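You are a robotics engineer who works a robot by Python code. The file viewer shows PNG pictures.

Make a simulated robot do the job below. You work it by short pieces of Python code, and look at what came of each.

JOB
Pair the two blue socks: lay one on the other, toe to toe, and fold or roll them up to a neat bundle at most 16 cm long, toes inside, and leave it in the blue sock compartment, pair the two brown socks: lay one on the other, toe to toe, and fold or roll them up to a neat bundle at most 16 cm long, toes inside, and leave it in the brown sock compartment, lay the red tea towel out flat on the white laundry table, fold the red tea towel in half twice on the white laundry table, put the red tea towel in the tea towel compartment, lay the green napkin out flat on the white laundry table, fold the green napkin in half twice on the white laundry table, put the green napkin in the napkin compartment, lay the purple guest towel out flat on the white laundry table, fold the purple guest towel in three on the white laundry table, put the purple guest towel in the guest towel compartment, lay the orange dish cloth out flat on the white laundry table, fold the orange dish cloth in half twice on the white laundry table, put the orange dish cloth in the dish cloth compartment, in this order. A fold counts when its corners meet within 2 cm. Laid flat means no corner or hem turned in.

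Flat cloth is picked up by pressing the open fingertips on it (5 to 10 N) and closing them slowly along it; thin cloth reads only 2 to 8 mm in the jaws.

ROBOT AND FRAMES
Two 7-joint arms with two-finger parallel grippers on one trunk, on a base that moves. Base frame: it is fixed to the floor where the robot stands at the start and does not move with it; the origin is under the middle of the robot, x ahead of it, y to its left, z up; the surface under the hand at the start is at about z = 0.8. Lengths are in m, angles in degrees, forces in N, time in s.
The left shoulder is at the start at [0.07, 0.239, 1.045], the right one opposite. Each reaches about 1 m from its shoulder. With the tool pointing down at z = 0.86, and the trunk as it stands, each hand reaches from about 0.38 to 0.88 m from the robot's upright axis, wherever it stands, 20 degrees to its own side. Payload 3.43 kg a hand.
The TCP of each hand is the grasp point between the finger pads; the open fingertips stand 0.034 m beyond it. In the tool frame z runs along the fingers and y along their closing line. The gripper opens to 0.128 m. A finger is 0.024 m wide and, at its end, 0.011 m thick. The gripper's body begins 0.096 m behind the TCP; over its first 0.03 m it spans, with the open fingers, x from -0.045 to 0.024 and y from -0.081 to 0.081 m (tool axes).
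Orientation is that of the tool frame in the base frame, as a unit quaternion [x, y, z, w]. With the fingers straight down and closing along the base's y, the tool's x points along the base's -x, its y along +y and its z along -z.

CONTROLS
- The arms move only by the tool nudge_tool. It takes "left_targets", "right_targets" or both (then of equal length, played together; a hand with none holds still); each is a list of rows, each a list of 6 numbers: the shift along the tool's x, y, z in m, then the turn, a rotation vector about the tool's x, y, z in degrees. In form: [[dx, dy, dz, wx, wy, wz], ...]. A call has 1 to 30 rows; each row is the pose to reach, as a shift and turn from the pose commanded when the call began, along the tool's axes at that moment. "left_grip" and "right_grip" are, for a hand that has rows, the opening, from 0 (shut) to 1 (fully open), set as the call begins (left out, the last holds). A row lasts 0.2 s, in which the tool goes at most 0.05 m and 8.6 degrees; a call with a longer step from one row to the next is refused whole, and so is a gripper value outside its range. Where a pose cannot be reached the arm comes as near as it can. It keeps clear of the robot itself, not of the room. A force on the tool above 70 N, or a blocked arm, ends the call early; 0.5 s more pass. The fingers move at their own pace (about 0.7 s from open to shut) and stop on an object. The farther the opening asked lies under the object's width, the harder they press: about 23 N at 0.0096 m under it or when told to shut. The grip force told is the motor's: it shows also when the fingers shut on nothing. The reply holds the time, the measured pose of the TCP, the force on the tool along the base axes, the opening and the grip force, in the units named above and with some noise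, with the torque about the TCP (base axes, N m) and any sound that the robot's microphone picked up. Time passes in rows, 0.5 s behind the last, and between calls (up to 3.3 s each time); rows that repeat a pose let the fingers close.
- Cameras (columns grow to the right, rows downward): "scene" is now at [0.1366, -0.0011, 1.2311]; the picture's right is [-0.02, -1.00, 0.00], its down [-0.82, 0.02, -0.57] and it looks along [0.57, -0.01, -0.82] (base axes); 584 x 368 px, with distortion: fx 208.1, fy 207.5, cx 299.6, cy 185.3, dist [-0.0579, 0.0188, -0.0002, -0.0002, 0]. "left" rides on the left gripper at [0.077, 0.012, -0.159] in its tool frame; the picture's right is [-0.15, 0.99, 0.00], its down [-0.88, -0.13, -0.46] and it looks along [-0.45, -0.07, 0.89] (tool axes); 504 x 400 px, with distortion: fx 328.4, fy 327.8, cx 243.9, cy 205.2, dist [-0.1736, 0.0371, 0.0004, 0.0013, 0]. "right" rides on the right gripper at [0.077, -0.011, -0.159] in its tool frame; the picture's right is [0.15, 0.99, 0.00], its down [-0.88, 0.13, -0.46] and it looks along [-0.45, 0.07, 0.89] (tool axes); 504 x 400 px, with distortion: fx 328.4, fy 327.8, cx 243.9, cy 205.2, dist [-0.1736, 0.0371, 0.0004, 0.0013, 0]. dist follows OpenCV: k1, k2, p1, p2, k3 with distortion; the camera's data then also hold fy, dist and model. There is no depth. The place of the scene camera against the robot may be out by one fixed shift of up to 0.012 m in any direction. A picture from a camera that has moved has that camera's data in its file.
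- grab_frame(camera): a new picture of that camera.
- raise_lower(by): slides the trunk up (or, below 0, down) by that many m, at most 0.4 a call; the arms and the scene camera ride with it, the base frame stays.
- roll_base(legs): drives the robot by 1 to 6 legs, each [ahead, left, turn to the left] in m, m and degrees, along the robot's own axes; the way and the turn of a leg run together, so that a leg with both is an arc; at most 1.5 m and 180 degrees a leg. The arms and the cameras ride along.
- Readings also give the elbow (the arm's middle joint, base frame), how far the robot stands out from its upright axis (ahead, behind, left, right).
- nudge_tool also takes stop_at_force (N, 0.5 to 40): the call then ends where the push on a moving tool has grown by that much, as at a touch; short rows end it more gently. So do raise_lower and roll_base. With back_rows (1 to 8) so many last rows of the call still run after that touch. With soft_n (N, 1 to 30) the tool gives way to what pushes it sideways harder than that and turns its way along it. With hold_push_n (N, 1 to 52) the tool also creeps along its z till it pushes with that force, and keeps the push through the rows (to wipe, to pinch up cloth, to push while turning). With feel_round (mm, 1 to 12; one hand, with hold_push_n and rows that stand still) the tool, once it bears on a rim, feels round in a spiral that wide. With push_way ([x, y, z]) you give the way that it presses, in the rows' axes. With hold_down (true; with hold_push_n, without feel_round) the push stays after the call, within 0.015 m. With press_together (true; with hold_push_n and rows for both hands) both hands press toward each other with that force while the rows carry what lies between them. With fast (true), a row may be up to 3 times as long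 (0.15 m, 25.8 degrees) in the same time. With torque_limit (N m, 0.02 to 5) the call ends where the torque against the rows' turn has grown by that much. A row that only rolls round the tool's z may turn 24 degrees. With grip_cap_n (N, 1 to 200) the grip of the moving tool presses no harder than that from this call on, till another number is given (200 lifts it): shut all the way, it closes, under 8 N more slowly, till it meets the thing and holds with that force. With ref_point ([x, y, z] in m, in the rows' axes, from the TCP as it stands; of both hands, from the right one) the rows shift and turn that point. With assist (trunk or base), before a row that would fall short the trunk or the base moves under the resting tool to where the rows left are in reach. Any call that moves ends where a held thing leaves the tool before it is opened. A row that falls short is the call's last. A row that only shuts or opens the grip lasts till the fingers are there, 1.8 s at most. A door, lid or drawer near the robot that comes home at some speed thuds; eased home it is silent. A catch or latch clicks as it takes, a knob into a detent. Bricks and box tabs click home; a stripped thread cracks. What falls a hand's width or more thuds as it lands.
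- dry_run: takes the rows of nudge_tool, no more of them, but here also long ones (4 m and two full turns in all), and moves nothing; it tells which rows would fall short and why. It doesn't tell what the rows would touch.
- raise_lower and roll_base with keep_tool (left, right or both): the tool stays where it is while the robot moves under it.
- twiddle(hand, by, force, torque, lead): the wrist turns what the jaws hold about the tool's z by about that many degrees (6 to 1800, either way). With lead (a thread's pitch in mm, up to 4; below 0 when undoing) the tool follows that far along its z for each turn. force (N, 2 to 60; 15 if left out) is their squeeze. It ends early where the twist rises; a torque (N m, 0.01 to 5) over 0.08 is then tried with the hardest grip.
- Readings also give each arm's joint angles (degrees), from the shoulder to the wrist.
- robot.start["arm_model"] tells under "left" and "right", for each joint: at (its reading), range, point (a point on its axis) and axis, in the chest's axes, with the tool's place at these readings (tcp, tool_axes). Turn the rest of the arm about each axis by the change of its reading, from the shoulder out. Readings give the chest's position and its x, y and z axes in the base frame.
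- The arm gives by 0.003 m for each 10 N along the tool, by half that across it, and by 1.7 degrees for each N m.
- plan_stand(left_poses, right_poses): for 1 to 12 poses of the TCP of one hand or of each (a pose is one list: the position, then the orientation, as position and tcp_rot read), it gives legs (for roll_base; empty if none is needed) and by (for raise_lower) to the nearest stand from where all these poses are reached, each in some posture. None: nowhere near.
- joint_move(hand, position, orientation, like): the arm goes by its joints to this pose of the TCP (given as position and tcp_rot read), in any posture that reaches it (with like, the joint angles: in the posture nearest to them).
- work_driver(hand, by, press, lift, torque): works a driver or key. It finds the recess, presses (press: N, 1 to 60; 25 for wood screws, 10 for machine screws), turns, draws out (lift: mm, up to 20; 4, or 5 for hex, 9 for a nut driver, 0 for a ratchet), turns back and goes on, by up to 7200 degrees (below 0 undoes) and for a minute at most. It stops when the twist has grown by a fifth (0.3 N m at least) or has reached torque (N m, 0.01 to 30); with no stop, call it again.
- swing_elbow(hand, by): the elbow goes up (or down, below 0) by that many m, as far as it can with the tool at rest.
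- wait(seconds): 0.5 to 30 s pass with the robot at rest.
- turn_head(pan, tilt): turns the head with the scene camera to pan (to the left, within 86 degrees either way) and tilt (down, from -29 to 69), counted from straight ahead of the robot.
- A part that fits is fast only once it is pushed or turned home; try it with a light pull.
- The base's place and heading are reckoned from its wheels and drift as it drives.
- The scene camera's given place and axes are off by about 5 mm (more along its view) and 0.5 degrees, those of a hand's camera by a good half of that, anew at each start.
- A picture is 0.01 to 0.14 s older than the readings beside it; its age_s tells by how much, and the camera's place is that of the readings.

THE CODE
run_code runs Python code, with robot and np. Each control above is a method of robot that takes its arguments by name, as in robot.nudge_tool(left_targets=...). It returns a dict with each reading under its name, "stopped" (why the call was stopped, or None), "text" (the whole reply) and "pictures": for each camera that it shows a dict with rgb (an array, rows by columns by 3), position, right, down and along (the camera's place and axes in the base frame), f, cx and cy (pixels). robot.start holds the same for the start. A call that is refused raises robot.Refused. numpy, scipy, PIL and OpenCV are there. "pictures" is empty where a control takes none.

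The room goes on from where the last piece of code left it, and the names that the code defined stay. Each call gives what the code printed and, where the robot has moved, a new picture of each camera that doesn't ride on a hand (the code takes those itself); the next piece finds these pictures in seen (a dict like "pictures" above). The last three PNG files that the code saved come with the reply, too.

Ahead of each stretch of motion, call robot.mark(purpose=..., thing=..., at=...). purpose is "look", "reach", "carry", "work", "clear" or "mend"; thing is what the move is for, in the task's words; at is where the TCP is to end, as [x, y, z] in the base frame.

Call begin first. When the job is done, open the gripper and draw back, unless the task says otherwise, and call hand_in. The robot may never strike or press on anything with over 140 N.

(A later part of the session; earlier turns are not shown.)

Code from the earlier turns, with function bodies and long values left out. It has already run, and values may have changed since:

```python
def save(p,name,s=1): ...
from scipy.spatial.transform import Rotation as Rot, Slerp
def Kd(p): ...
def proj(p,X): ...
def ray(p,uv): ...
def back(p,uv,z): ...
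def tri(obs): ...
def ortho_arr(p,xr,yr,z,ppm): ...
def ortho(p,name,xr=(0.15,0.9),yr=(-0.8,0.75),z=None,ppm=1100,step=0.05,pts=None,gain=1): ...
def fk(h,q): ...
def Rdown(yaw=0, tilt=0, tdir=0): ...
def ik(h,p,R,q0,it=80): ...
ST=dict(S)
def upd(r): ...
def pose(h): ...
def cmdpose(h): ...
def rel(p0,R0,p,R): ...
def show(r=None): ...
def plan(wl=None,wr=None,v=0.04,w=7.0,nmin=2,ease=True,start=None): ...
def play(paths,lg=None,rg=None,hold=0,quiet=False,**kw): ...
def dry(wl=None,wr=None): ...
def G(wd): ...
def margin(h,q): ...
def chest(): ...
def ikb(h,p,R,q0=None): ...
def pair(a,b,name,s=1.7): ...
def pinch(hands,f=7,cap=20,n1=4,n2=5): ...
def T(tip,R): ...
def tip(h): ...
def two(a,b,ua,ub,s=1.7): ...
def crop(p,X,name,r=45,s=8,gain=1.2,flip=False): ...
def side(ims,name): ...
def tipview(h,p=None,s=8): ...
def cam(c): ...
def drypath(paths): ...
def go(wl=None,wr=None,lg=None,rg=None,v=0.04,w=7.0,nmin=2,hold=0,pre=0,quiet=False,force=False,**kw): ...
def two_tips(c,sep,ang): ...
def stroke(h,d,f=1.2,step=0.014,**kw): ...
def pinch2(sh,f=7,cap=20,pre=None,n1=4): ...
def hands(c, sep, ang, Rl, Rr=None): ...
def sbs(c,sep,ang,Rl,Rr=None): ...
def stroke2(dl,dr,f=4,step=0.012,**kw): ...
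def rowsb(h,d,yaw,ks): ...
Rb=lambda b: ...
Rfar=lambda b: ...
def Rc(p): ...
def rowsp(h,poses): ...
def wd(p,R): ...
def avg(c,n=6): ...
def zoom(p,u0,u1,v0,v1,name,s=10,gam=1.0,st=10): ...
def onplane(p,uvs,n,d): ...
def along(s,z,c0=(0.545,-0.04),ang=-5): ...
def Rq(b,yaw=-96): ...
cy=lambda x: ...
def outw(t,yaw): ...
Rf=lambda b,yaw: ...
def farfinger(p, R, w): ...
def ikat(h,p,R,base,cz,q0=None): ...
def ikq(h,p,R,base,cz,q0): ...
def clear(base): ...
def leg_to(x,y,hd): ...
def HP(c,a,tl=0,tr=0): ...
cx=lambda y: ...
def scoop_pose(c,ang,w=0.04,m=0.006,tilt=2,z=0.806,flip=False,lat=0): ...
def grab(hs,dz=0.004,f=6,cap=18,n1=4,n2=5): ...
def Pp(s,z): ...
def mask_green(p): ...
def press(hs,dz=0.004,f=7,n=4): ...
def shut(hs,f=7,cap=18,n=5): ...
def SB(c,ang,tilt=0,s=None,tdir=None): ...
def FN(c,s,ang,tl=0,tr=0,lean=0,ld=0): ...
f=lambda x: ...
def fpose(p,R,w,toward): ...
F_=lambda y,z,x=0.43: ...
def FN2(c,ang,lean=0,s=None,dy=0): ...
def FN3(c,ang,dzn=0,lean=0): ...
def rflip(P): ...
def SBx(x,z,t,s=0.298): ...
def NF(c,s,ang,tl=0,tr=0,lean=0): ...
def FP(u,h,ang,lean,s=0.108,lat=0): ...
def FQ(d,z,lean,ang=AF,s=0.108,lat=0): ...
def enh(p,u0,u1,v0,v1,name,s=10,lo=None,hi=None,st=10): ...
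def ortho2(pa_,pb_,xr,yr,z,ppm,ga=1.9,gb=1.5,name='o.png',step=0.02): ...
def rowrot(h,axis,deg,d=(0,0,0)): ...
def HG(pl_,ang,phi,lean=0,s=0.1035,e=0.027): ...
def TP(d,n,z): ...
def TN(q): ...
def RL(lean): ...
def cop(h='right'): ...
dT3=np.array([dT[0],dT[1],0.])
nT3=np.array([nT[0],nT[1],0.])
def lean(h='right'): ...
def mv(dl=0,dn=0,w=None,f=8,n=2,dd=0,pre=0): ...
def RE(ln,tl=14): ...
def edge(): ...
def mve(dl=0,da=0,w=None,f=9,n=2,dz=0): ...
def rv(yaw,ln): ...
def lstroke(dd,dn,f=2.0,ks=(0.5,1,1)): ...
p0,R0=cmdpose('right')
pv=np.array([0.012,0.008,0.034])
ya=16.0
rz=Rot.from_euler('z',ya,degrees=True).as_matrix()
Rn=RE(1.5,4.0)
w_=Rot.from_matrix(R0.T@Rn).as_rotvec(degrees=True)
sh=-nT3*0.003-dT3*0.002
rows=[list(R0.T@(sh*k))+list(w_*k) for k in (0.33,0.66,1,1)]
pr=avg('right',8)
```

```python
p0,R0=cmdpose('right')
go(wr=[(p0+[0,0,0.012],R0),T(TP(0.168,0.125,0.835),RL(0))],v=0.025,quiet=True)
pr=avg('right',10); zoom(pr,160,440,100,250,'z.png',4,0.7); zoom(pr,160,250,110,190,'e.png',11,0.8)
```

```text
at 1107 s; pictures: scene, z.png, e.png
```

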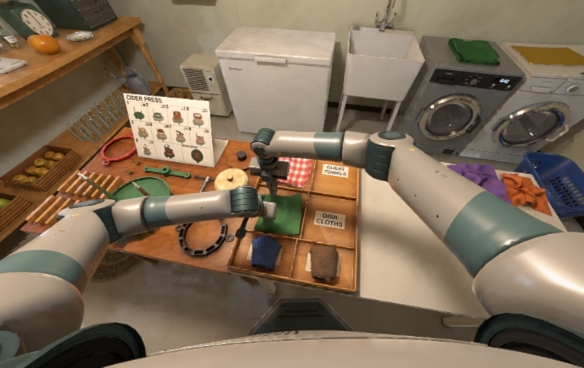

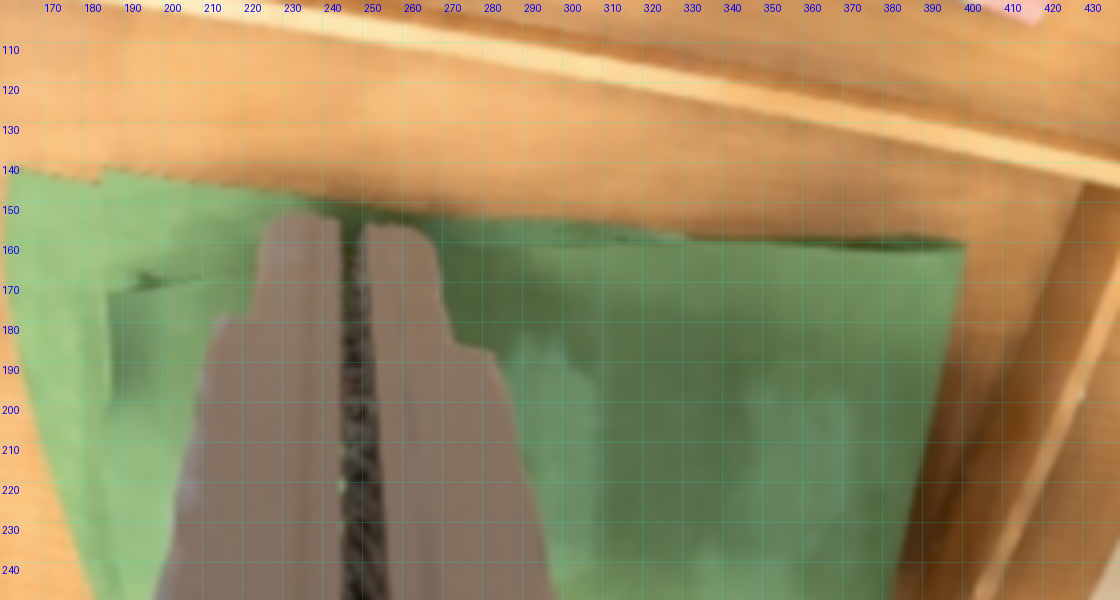

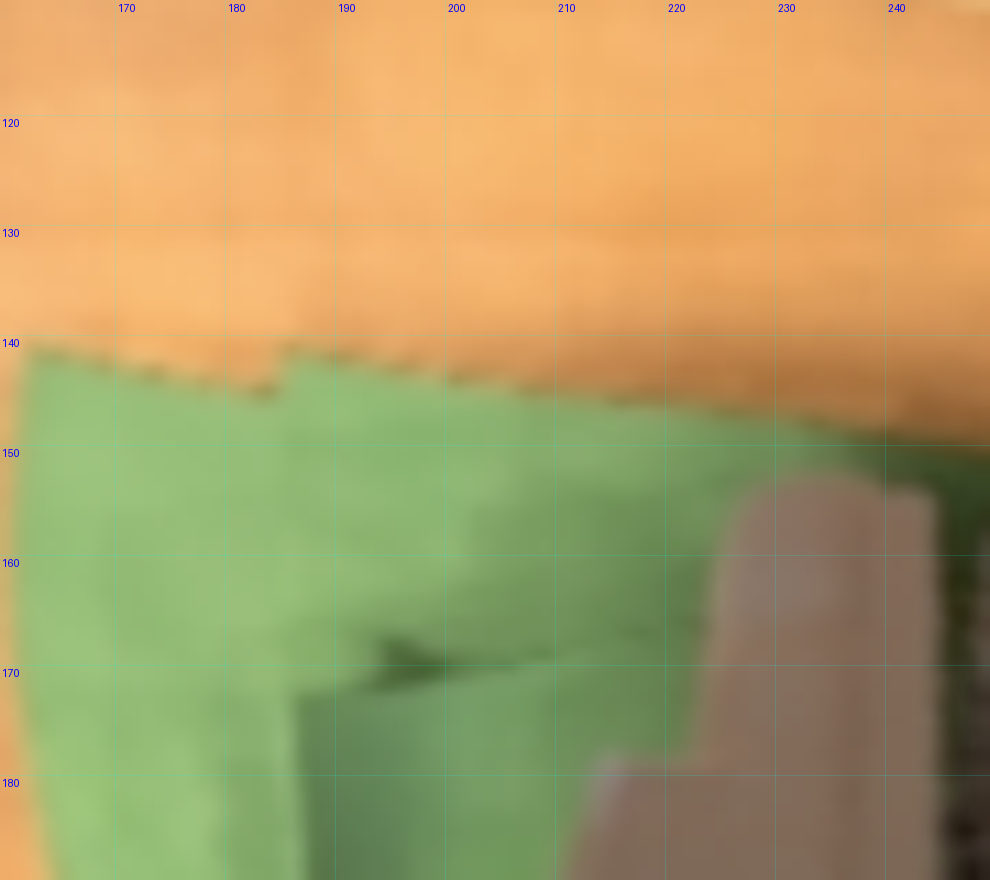

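```python
lstroke(0.021,0.002,1.6,(0.33,0.66,1,1))
pr=avg('right',10); zoom(pr,150,430,100,250,'z.png',4,0.7); zoom(pr,150,240,100,180,'e.png',11,0.8)
pl=avg('left',6); save(pl,'a_l.png',2)
```

```text
left [0.0902 0.1393 0.8093] [0.3, 0.6, 1.5]
at 1109 s; pictures: scene, z.png, e.png, a_l.png
```

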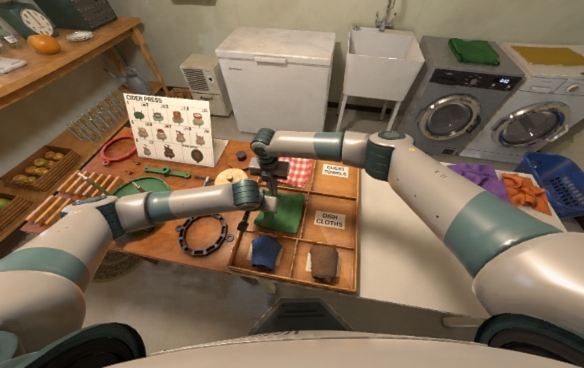

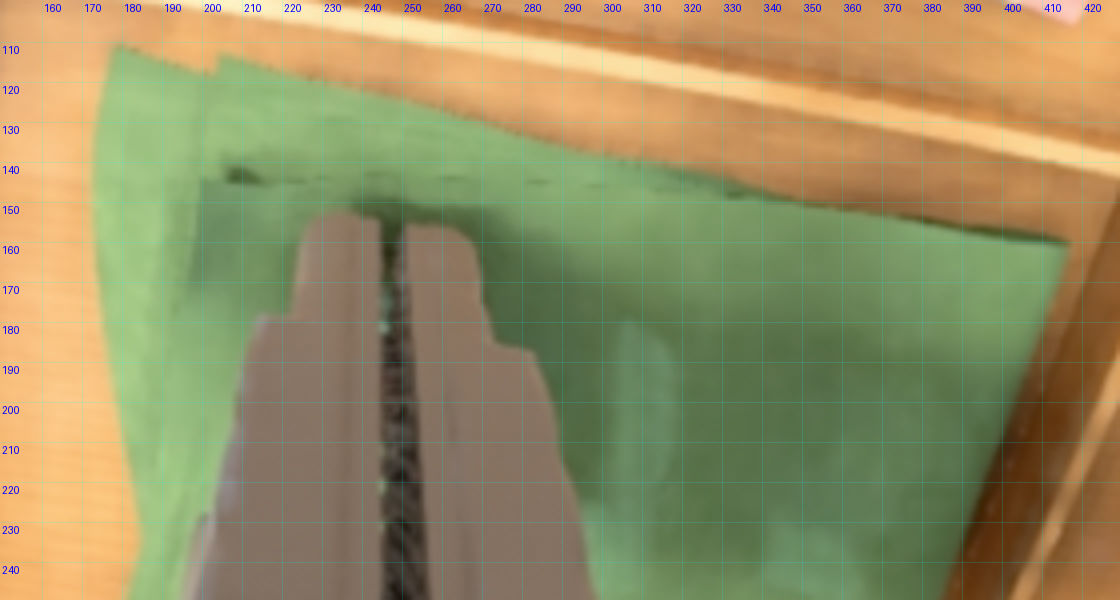

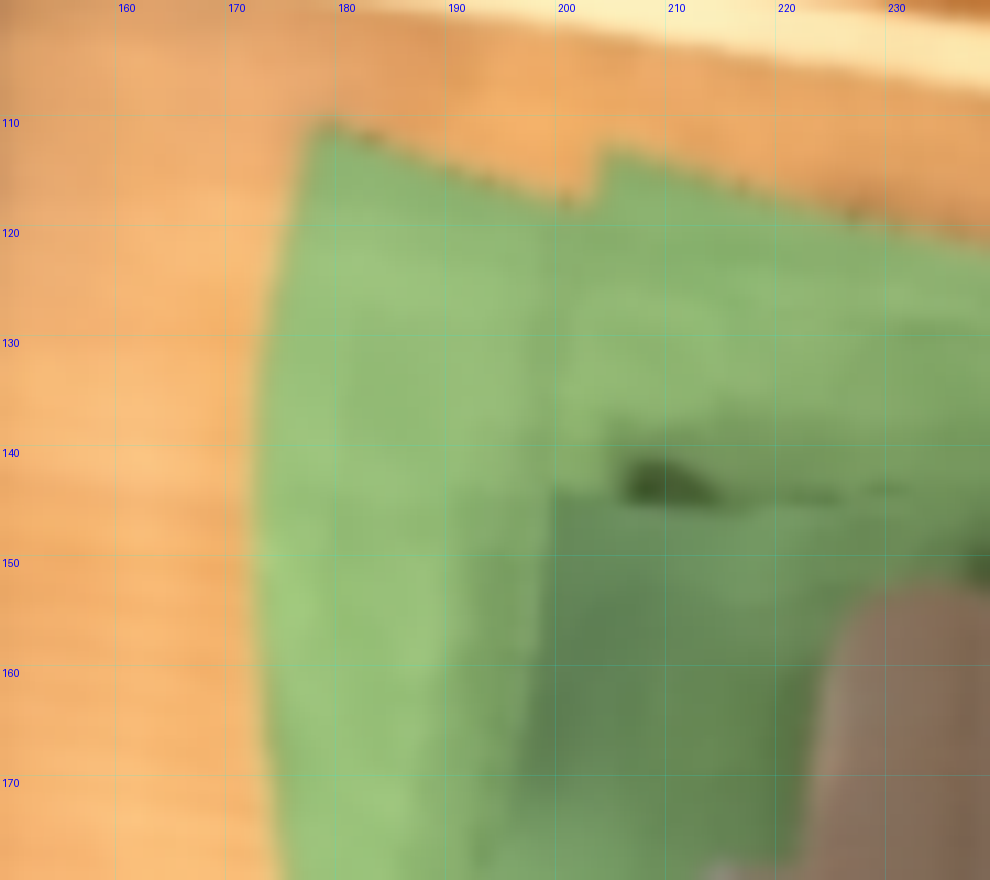

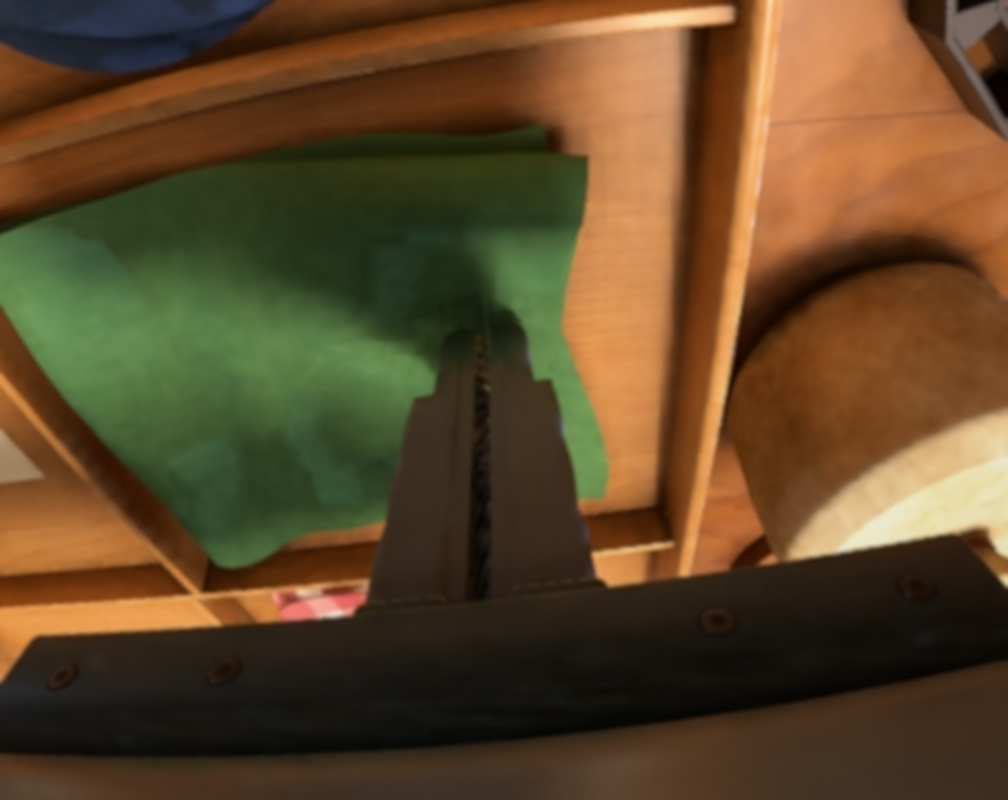

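```python
for uv in [(177.5,110),(204,112),(199.5,144),(260,144),(330,148),(416,160)]: print('R',uv,np.round(TN(back(pr,[uv],0.808)[0]),4))
for uv in [(293.5,78),(273,63.5),(200,77),(125,81),(0,117),(282,165),(303,248)]: print('L',uv,np.round(TN(back(pl,[uv],0.808)[0]),4))
enh(pl,0,320,50,290,'e.png',4)
ortho(pl,'o.png',(0.33,0.60),(0.43,0.68),0.808,3600,0.02,gain=1.6)
```

```text
R (177.5, 110) [0.1958 0.1725 0.808 ]
R (204, 112) [0.197  0.1546 0.808 ]
R (199.5, 144) [0.1741 0.1553 0.808 ]
R (260, 144) [0.1806 0.1136 0.808 ]
R (330, 148) [0.1859 0.0644 0.808 ]
R (416, 160) [ 0.1887 -0.0026  0.808 ]
L (293.5, 78) [0.04   0.1737 0.808 ]
L (273, 63.5) [0.0306 0.1637 0.808 ]
L (200, 77) [0.0318 0.1262 0.808 ]
L (125, 81) [0.0263 0.0877 0.808 ]
L (0, 117) [0.0293 0.007  0.808 ]
L (282, 165) [0.0978 0.1646 0.808 ]
L (303, 248) [0.1909 0.1782 0.808 ]
at 1109 s; pictures: e.png, o.png
```

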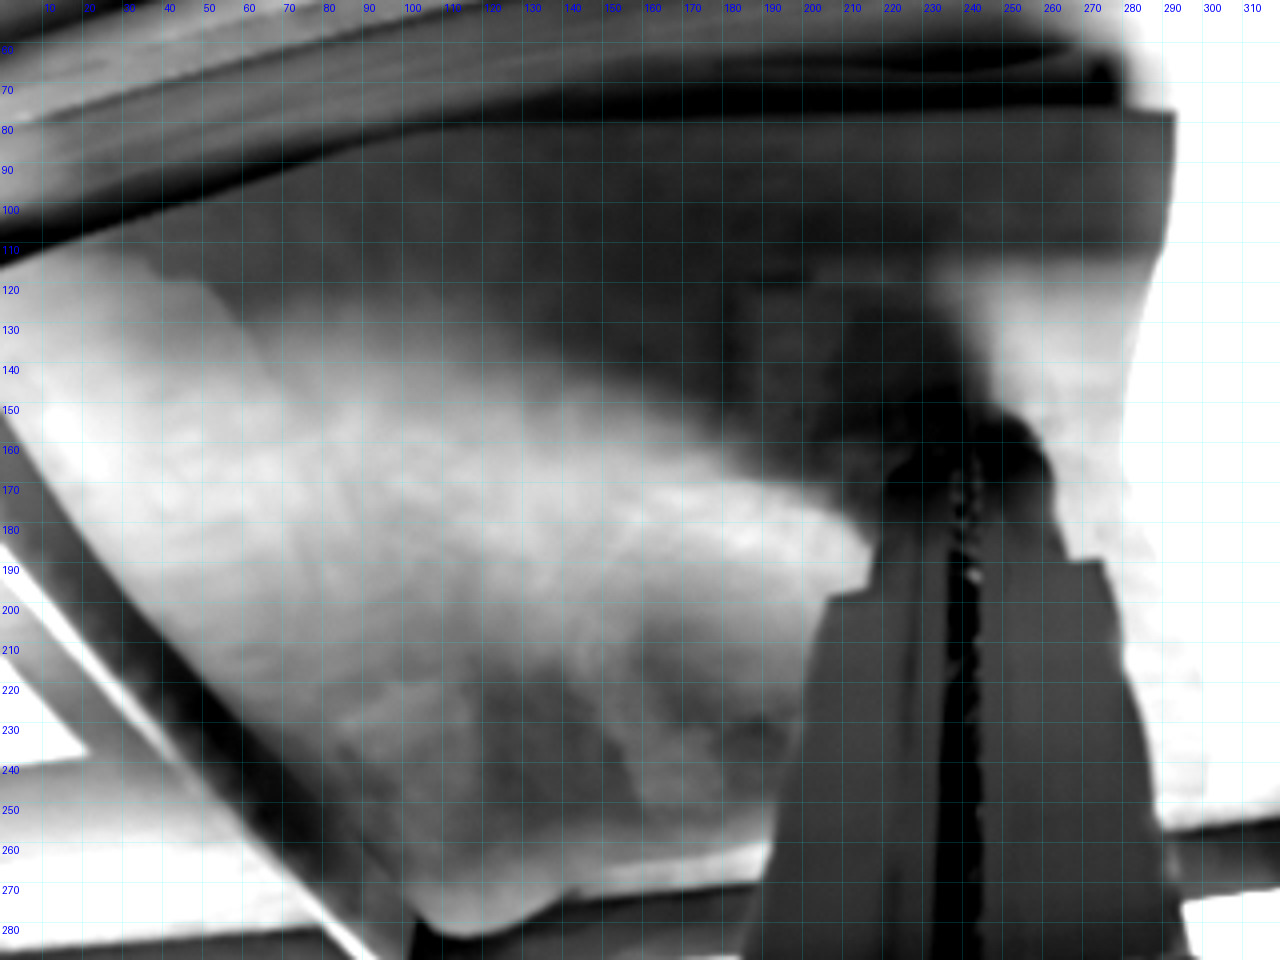

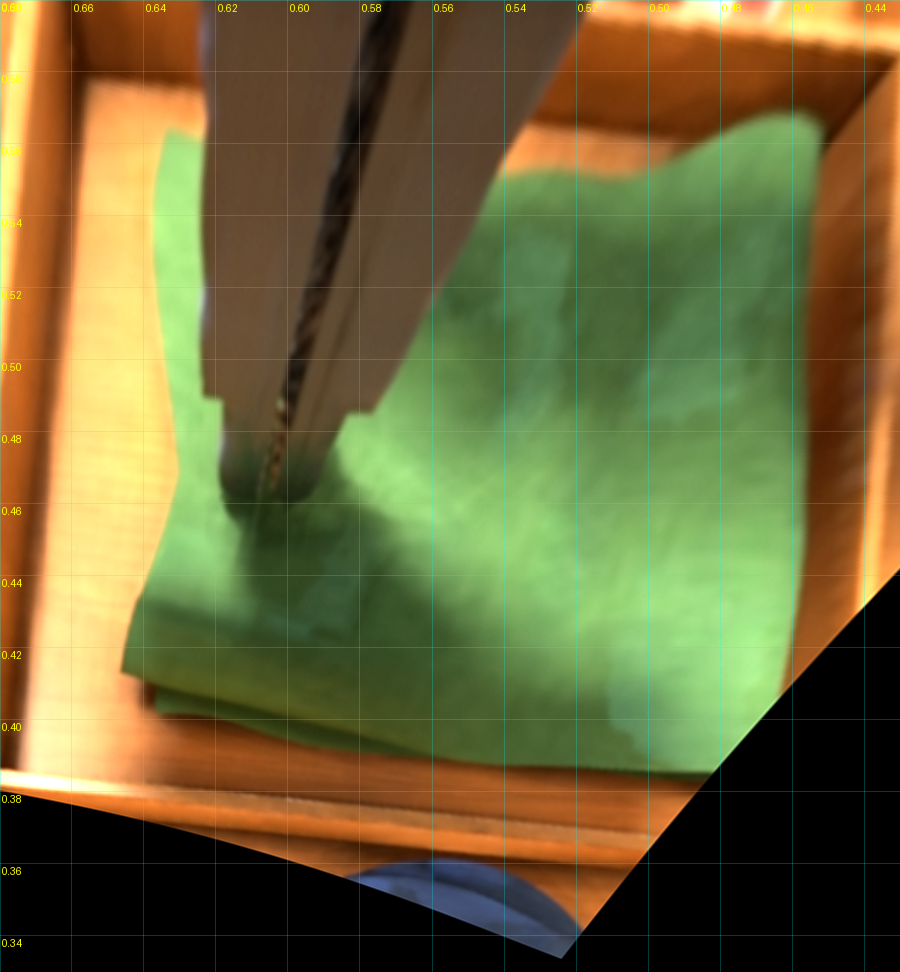

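```python
lstroke(-0.011,0.0,2.0,(0.5,1,1))
p0,R0=cmdpose('left')
ya=90.0; rz=Rot.from_euler('z',ya,degrees=True).as_matrix()
aV=dT3.copy(); bV=-nT3      # leading finger toward +d ; rotation about +bV leans the tips toward +a
def RD(ln): return Rot.from_rotvec(bV*np.radians(ln)).as_matrix()@Rdown(-95.9)
print(RD(3)[:,2]@aV)
go(wl=[(p0+[0,0,0.02],R0),T(TP(0.0,0.11,0.885),Rdown(-5.9,10,-5.9)),T(TP(-0.02,0.10,0.90),Rdown(-5.9))],
   wr=[T(TP(0.168,0.125,0.838),Rdown(-182)),T(TP(0.168,0.13,0.84),Rdown(-140)),T(TP(0.166,0.135,0.835),RD(-2))],rg=G(0.024),v=0.03,w=8,quiet=True)
pr=avg('right',10); save(pr,'a_r.png',2); ortho(pr,'o.png',(0.36,0.60),(0.44,0.68),0.808,4000,0.02,gain=1.3)
pl=avg('left',6); save(pl,'a_l.png',2)
```

```text
left [0.0786 0.138  0.8079] [1.6, -0.9, 2.7]
0.052337896496407965
at 1113 s; pictures: scene, a_r.png, o.png, a_l.png
```

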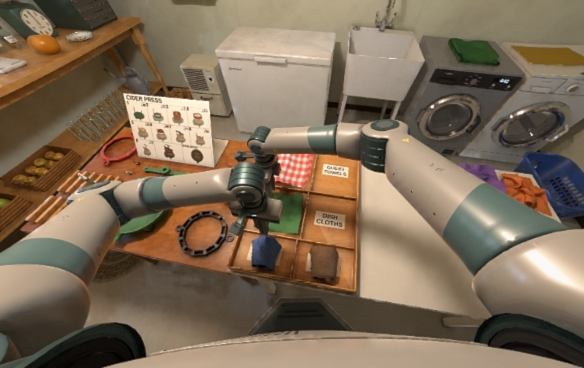

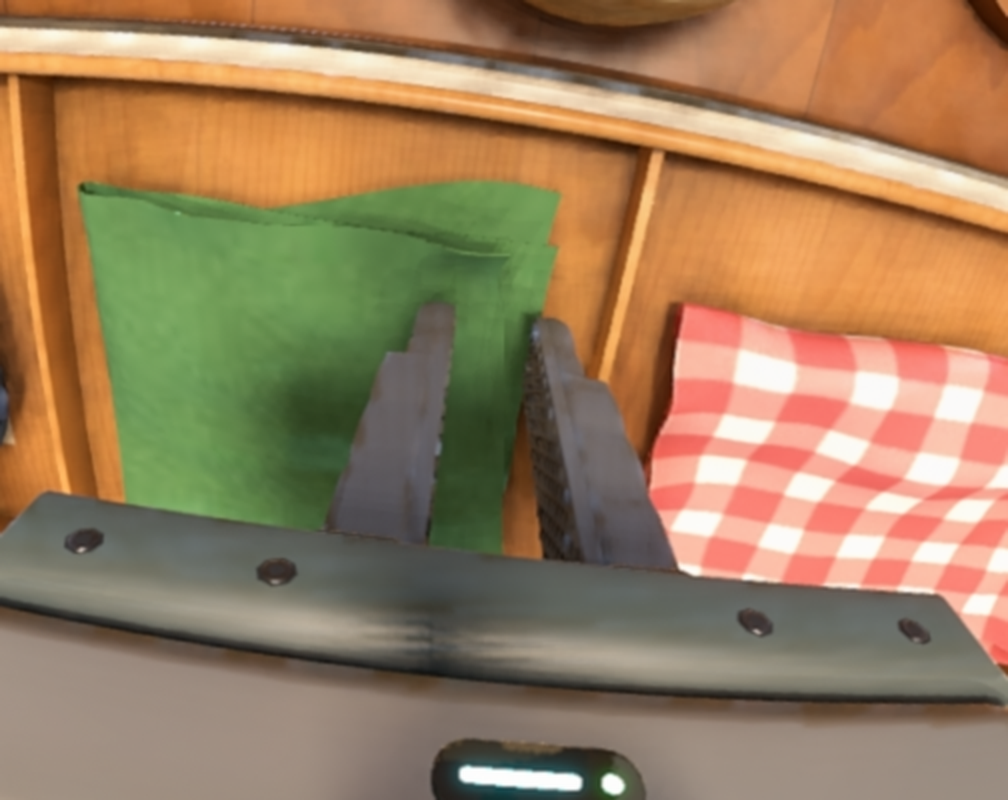

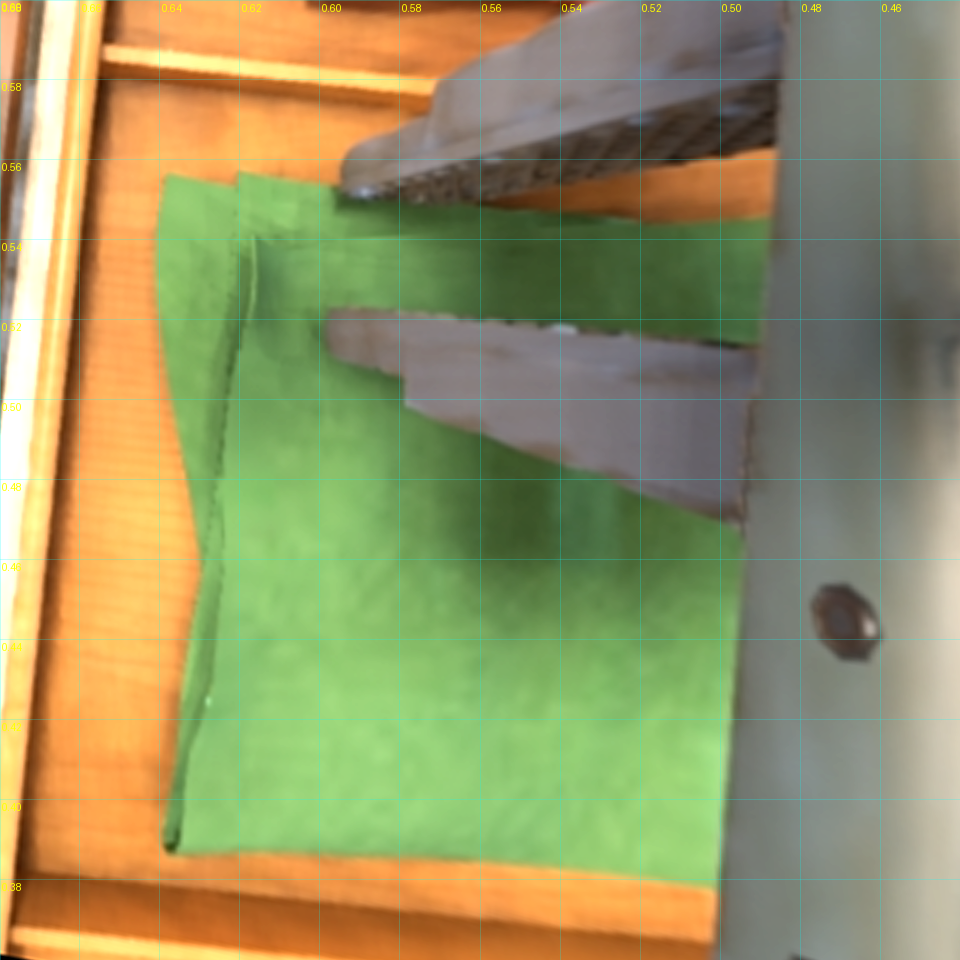

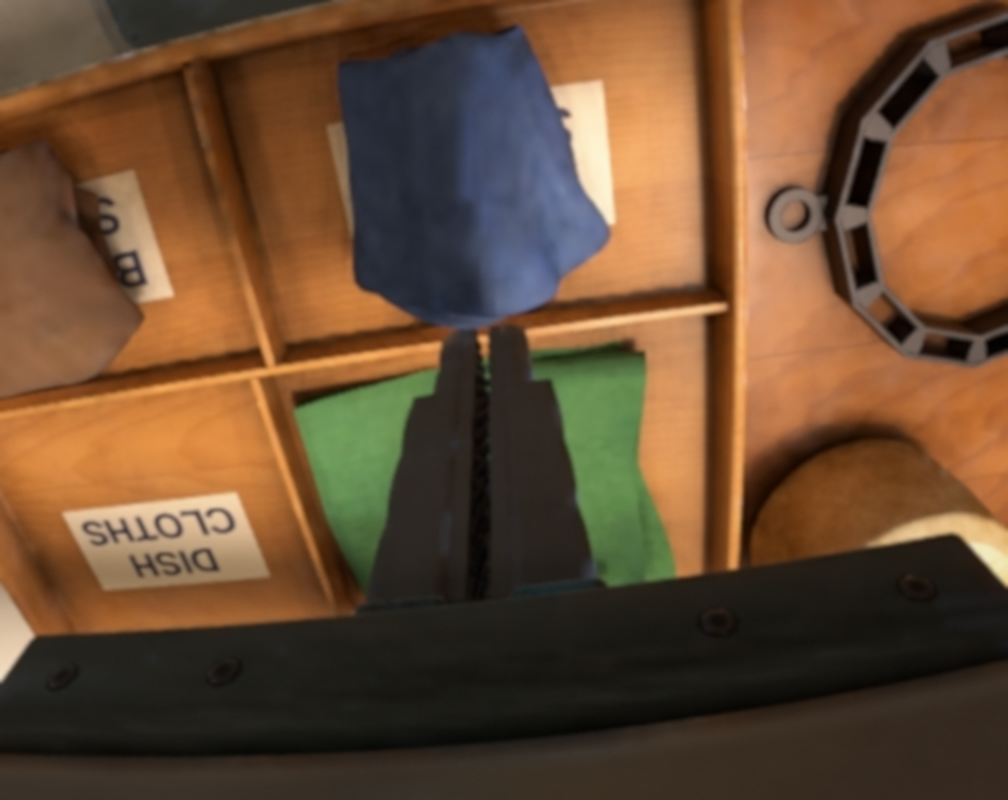

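```python
for uv in [(279.5,96),(278,122.5),(254,127.5),(251,160),(271,160)]: print(uv,np.round(TN(back(pr,[uv],0.808)[0]),4))
EP=np.array([0,0,0.034])
go(wr=[T(TP(0.1715,0.146,0.820),RD(-3)),T(TP(0.1718,0.147,0.8125),RD(-3))],rg=G(0.017),v=0.02,quiet=True)
mve(dz=0.004,n=4,f=10)
pr=avg('right',10); zoom(pr,185,325,115,215,'z0.png',8,0.6)
```

```text
(279.5, 96) [0.1828 0.1804 0.808 ]
(278, 122.5) [0.1851 0.1628 0.808 ]
(254, 127.5) [0.1697 0.1568 0.808 ]
(251, 160) [0.1713 0.1333 0.808 ]
(271, 160) [0.1853 0.1356 0.808 ]
edge [0.1708 0.1457 0.8087] w 0.0169 F [-1.5 -2.5 10.2] cop b,a 0.0038 -0.0005 lean -3.33
at 1115 s; pictures: scene, z0.png
```

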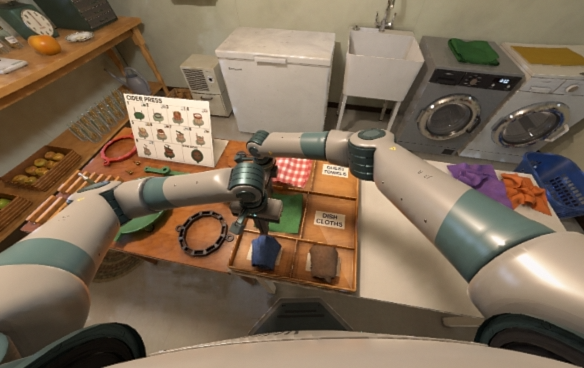

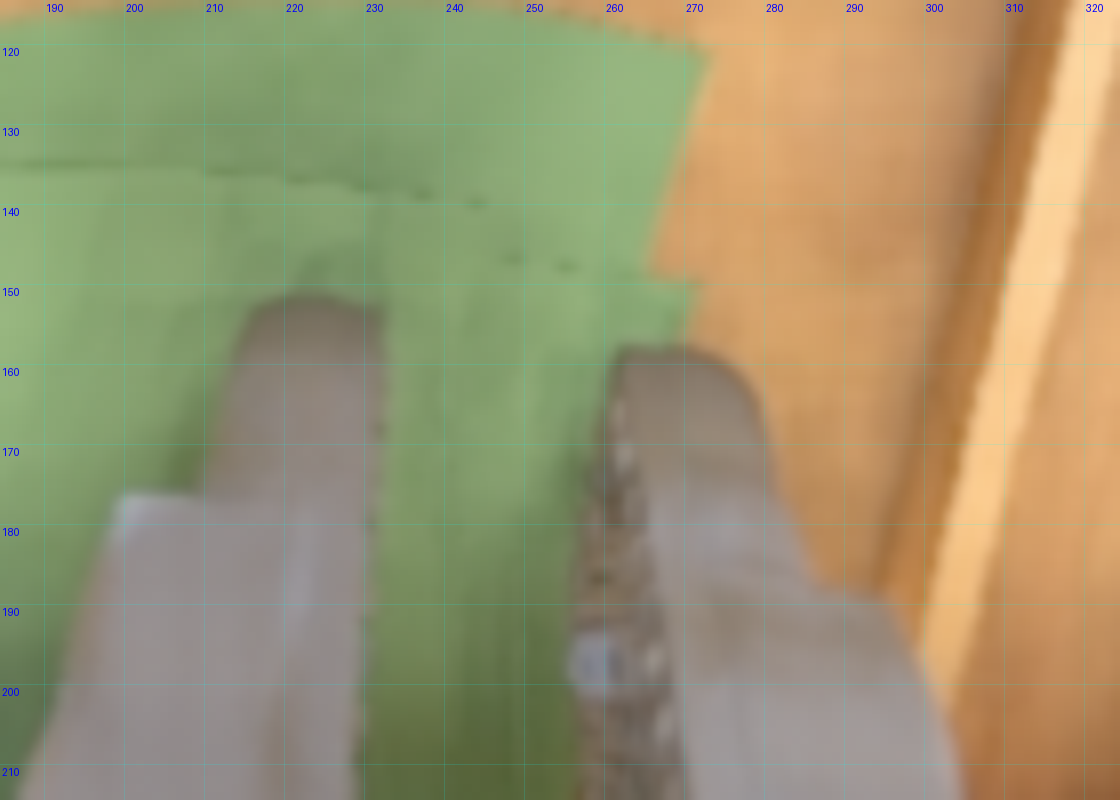

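```python
edge()
mve(-0.8,0.003,w=0.011,f=11,n=2)
mve(-1.2,0.003,w=0.005,f=11,n=3)
pr=avg('right',10); zoom(pr,185,325,115,215,'z0.png',8,0.6); save(pr,'a_r.png',2)
```

```text
edge [0.1708 0.1457 0.8087] w 0.0169 F [-1.5 -2.5 10.2] cop b,a 0.0038 -0.0005 lean -3.33
edge [0.1734 0.1469 0.808 ] w 0.0111 F [-2.3  0.2 11.7] cop b,a 0.0002 -0.0038 lean -3.89
edge [0.1764 0.1467 0.8086] w 0.0056 F [-2.6  0.7 10.7] cop b,a 0.0028 0.0079 lean -5.29
at 1117 s; pictures: scene, z0.png, a_r.png
```

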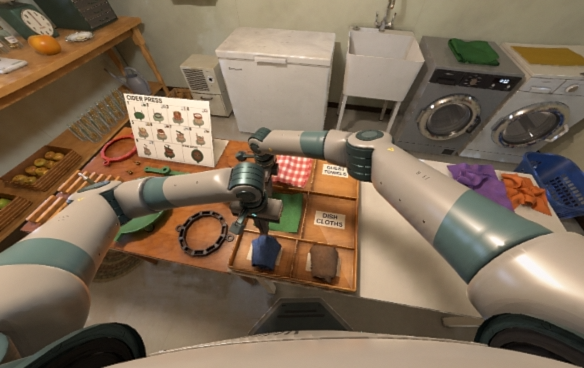

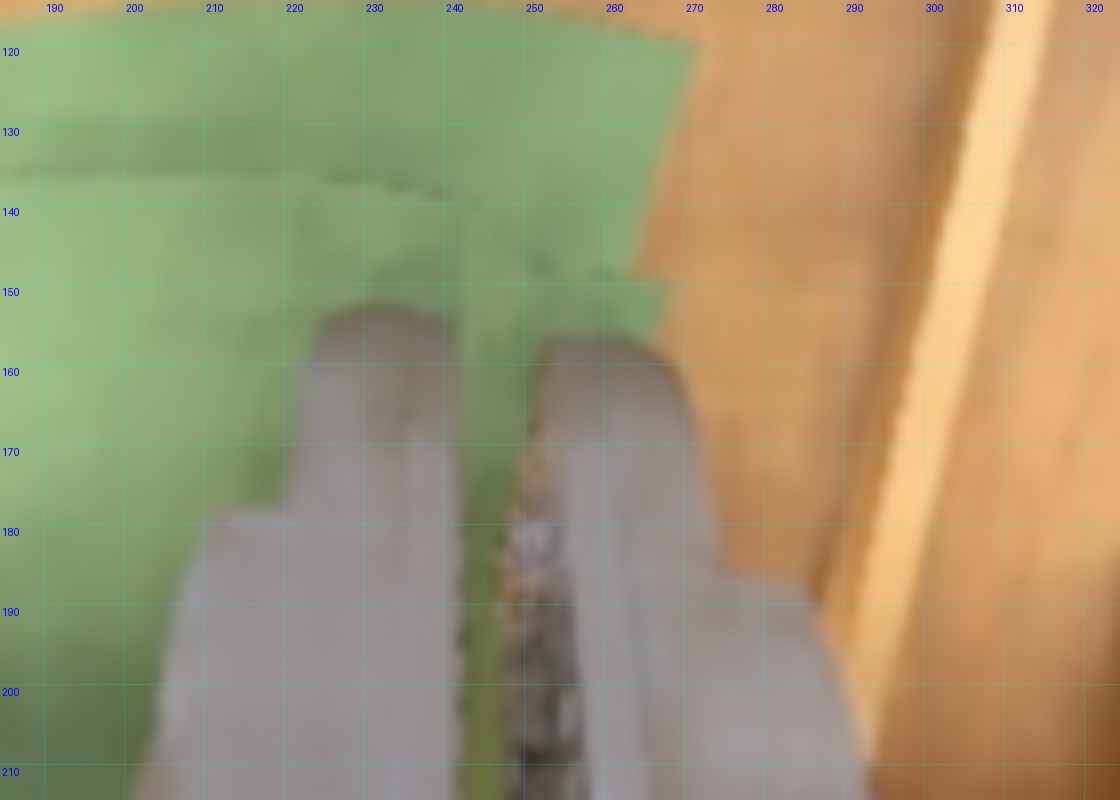

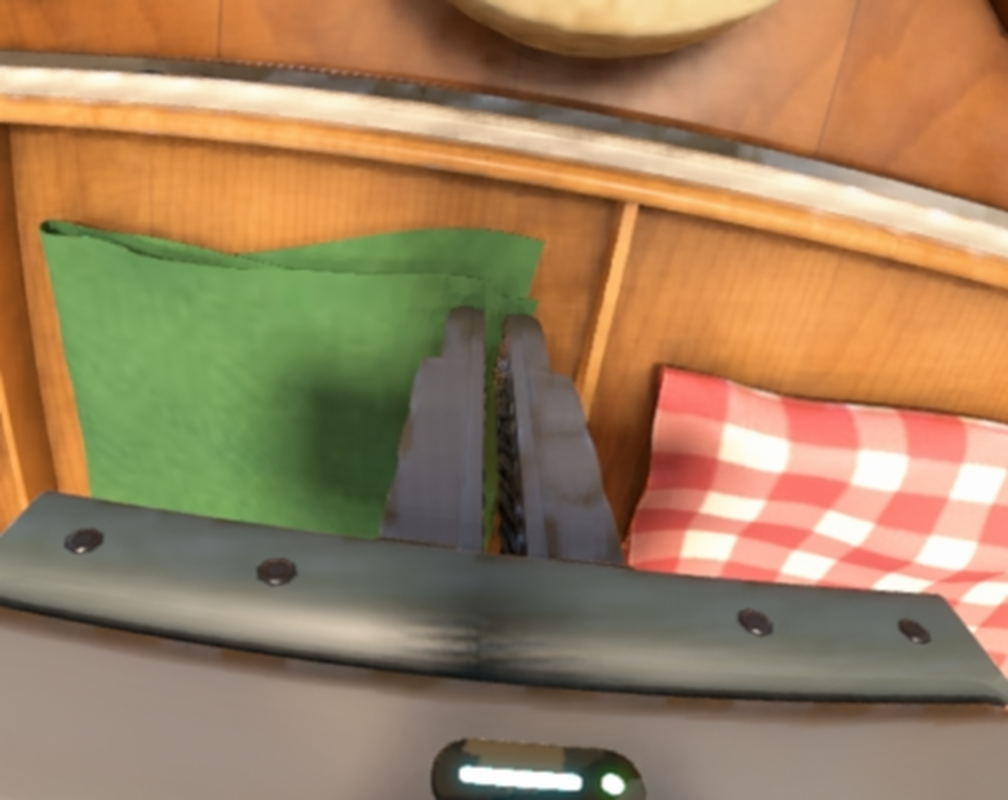

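```python
p0,R0=cmdpose('right')
go(wr=[(p0+[0,0,0.012],R0),T(TP(0.155,0.125,0.830),RD(0))],v=0.025,quiet=True)
pr=avg('right',16); zoom(pr,235,315,70,140,'z0.png',13,0.9); enh(pr,235,315,70,140,'e.png',13); zoom(pr,30,310,60,160,'z.png',4,0.8)
```

```text
at 1118 s; pictures: scene, z0.png, e.png, z.png
```

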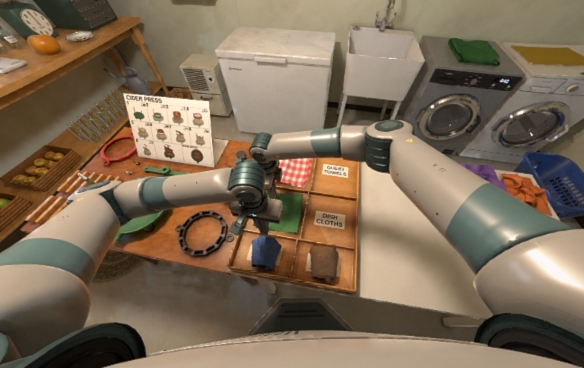

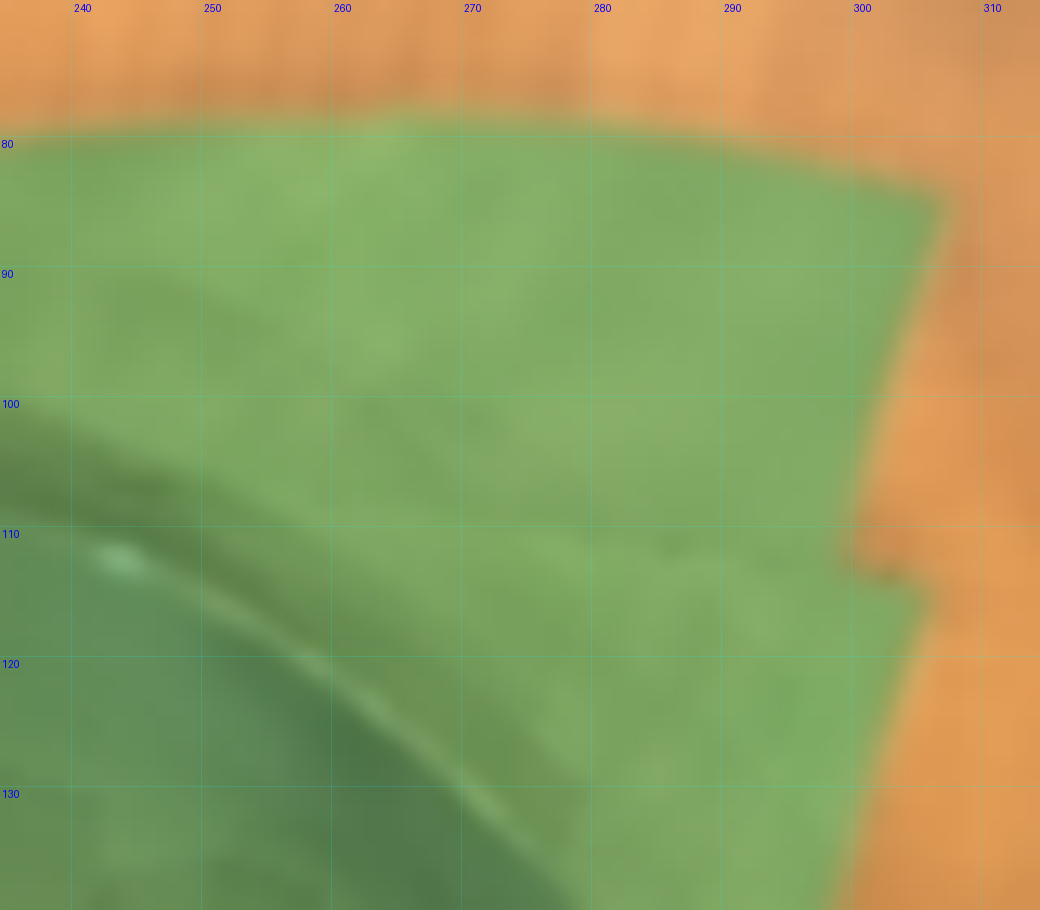

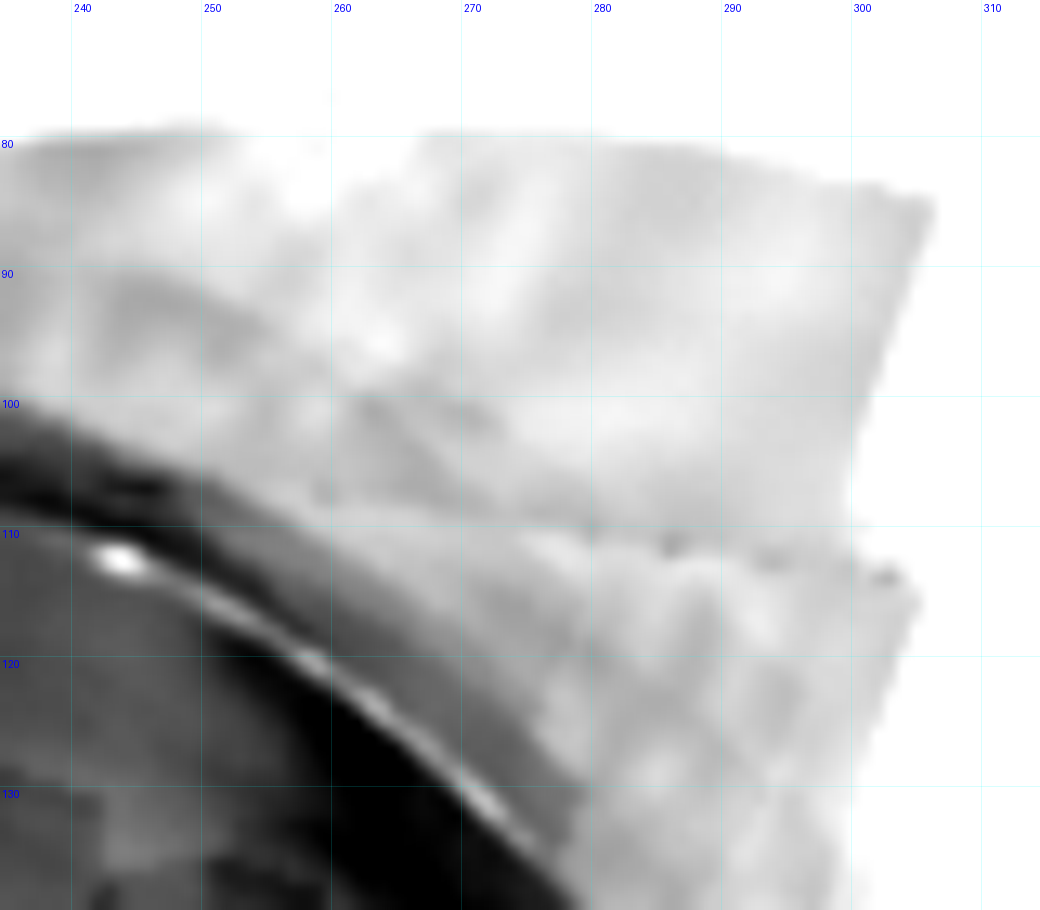

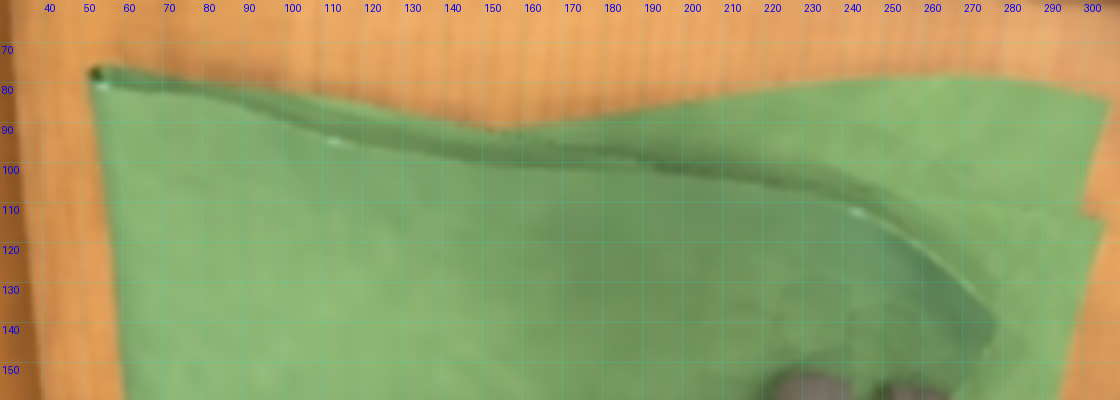

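```python
pr=avg('right',10); save(pr,'a_r.png',2); zoom(pr,190,330,90,230,'z0.png',7,0.8)
pl=avg('left',6); save(pl,'a_l.png',2); print(ST['right_width'],ST['right_finger_force'],TN(tip('right')))
```

```text
0.0046 0.0 (np.float64(0.1549), np.float64(0.1261), np.float64(0.8275))
at 1118 s; pictures: a_r.png, z0.png, a_l.png
```

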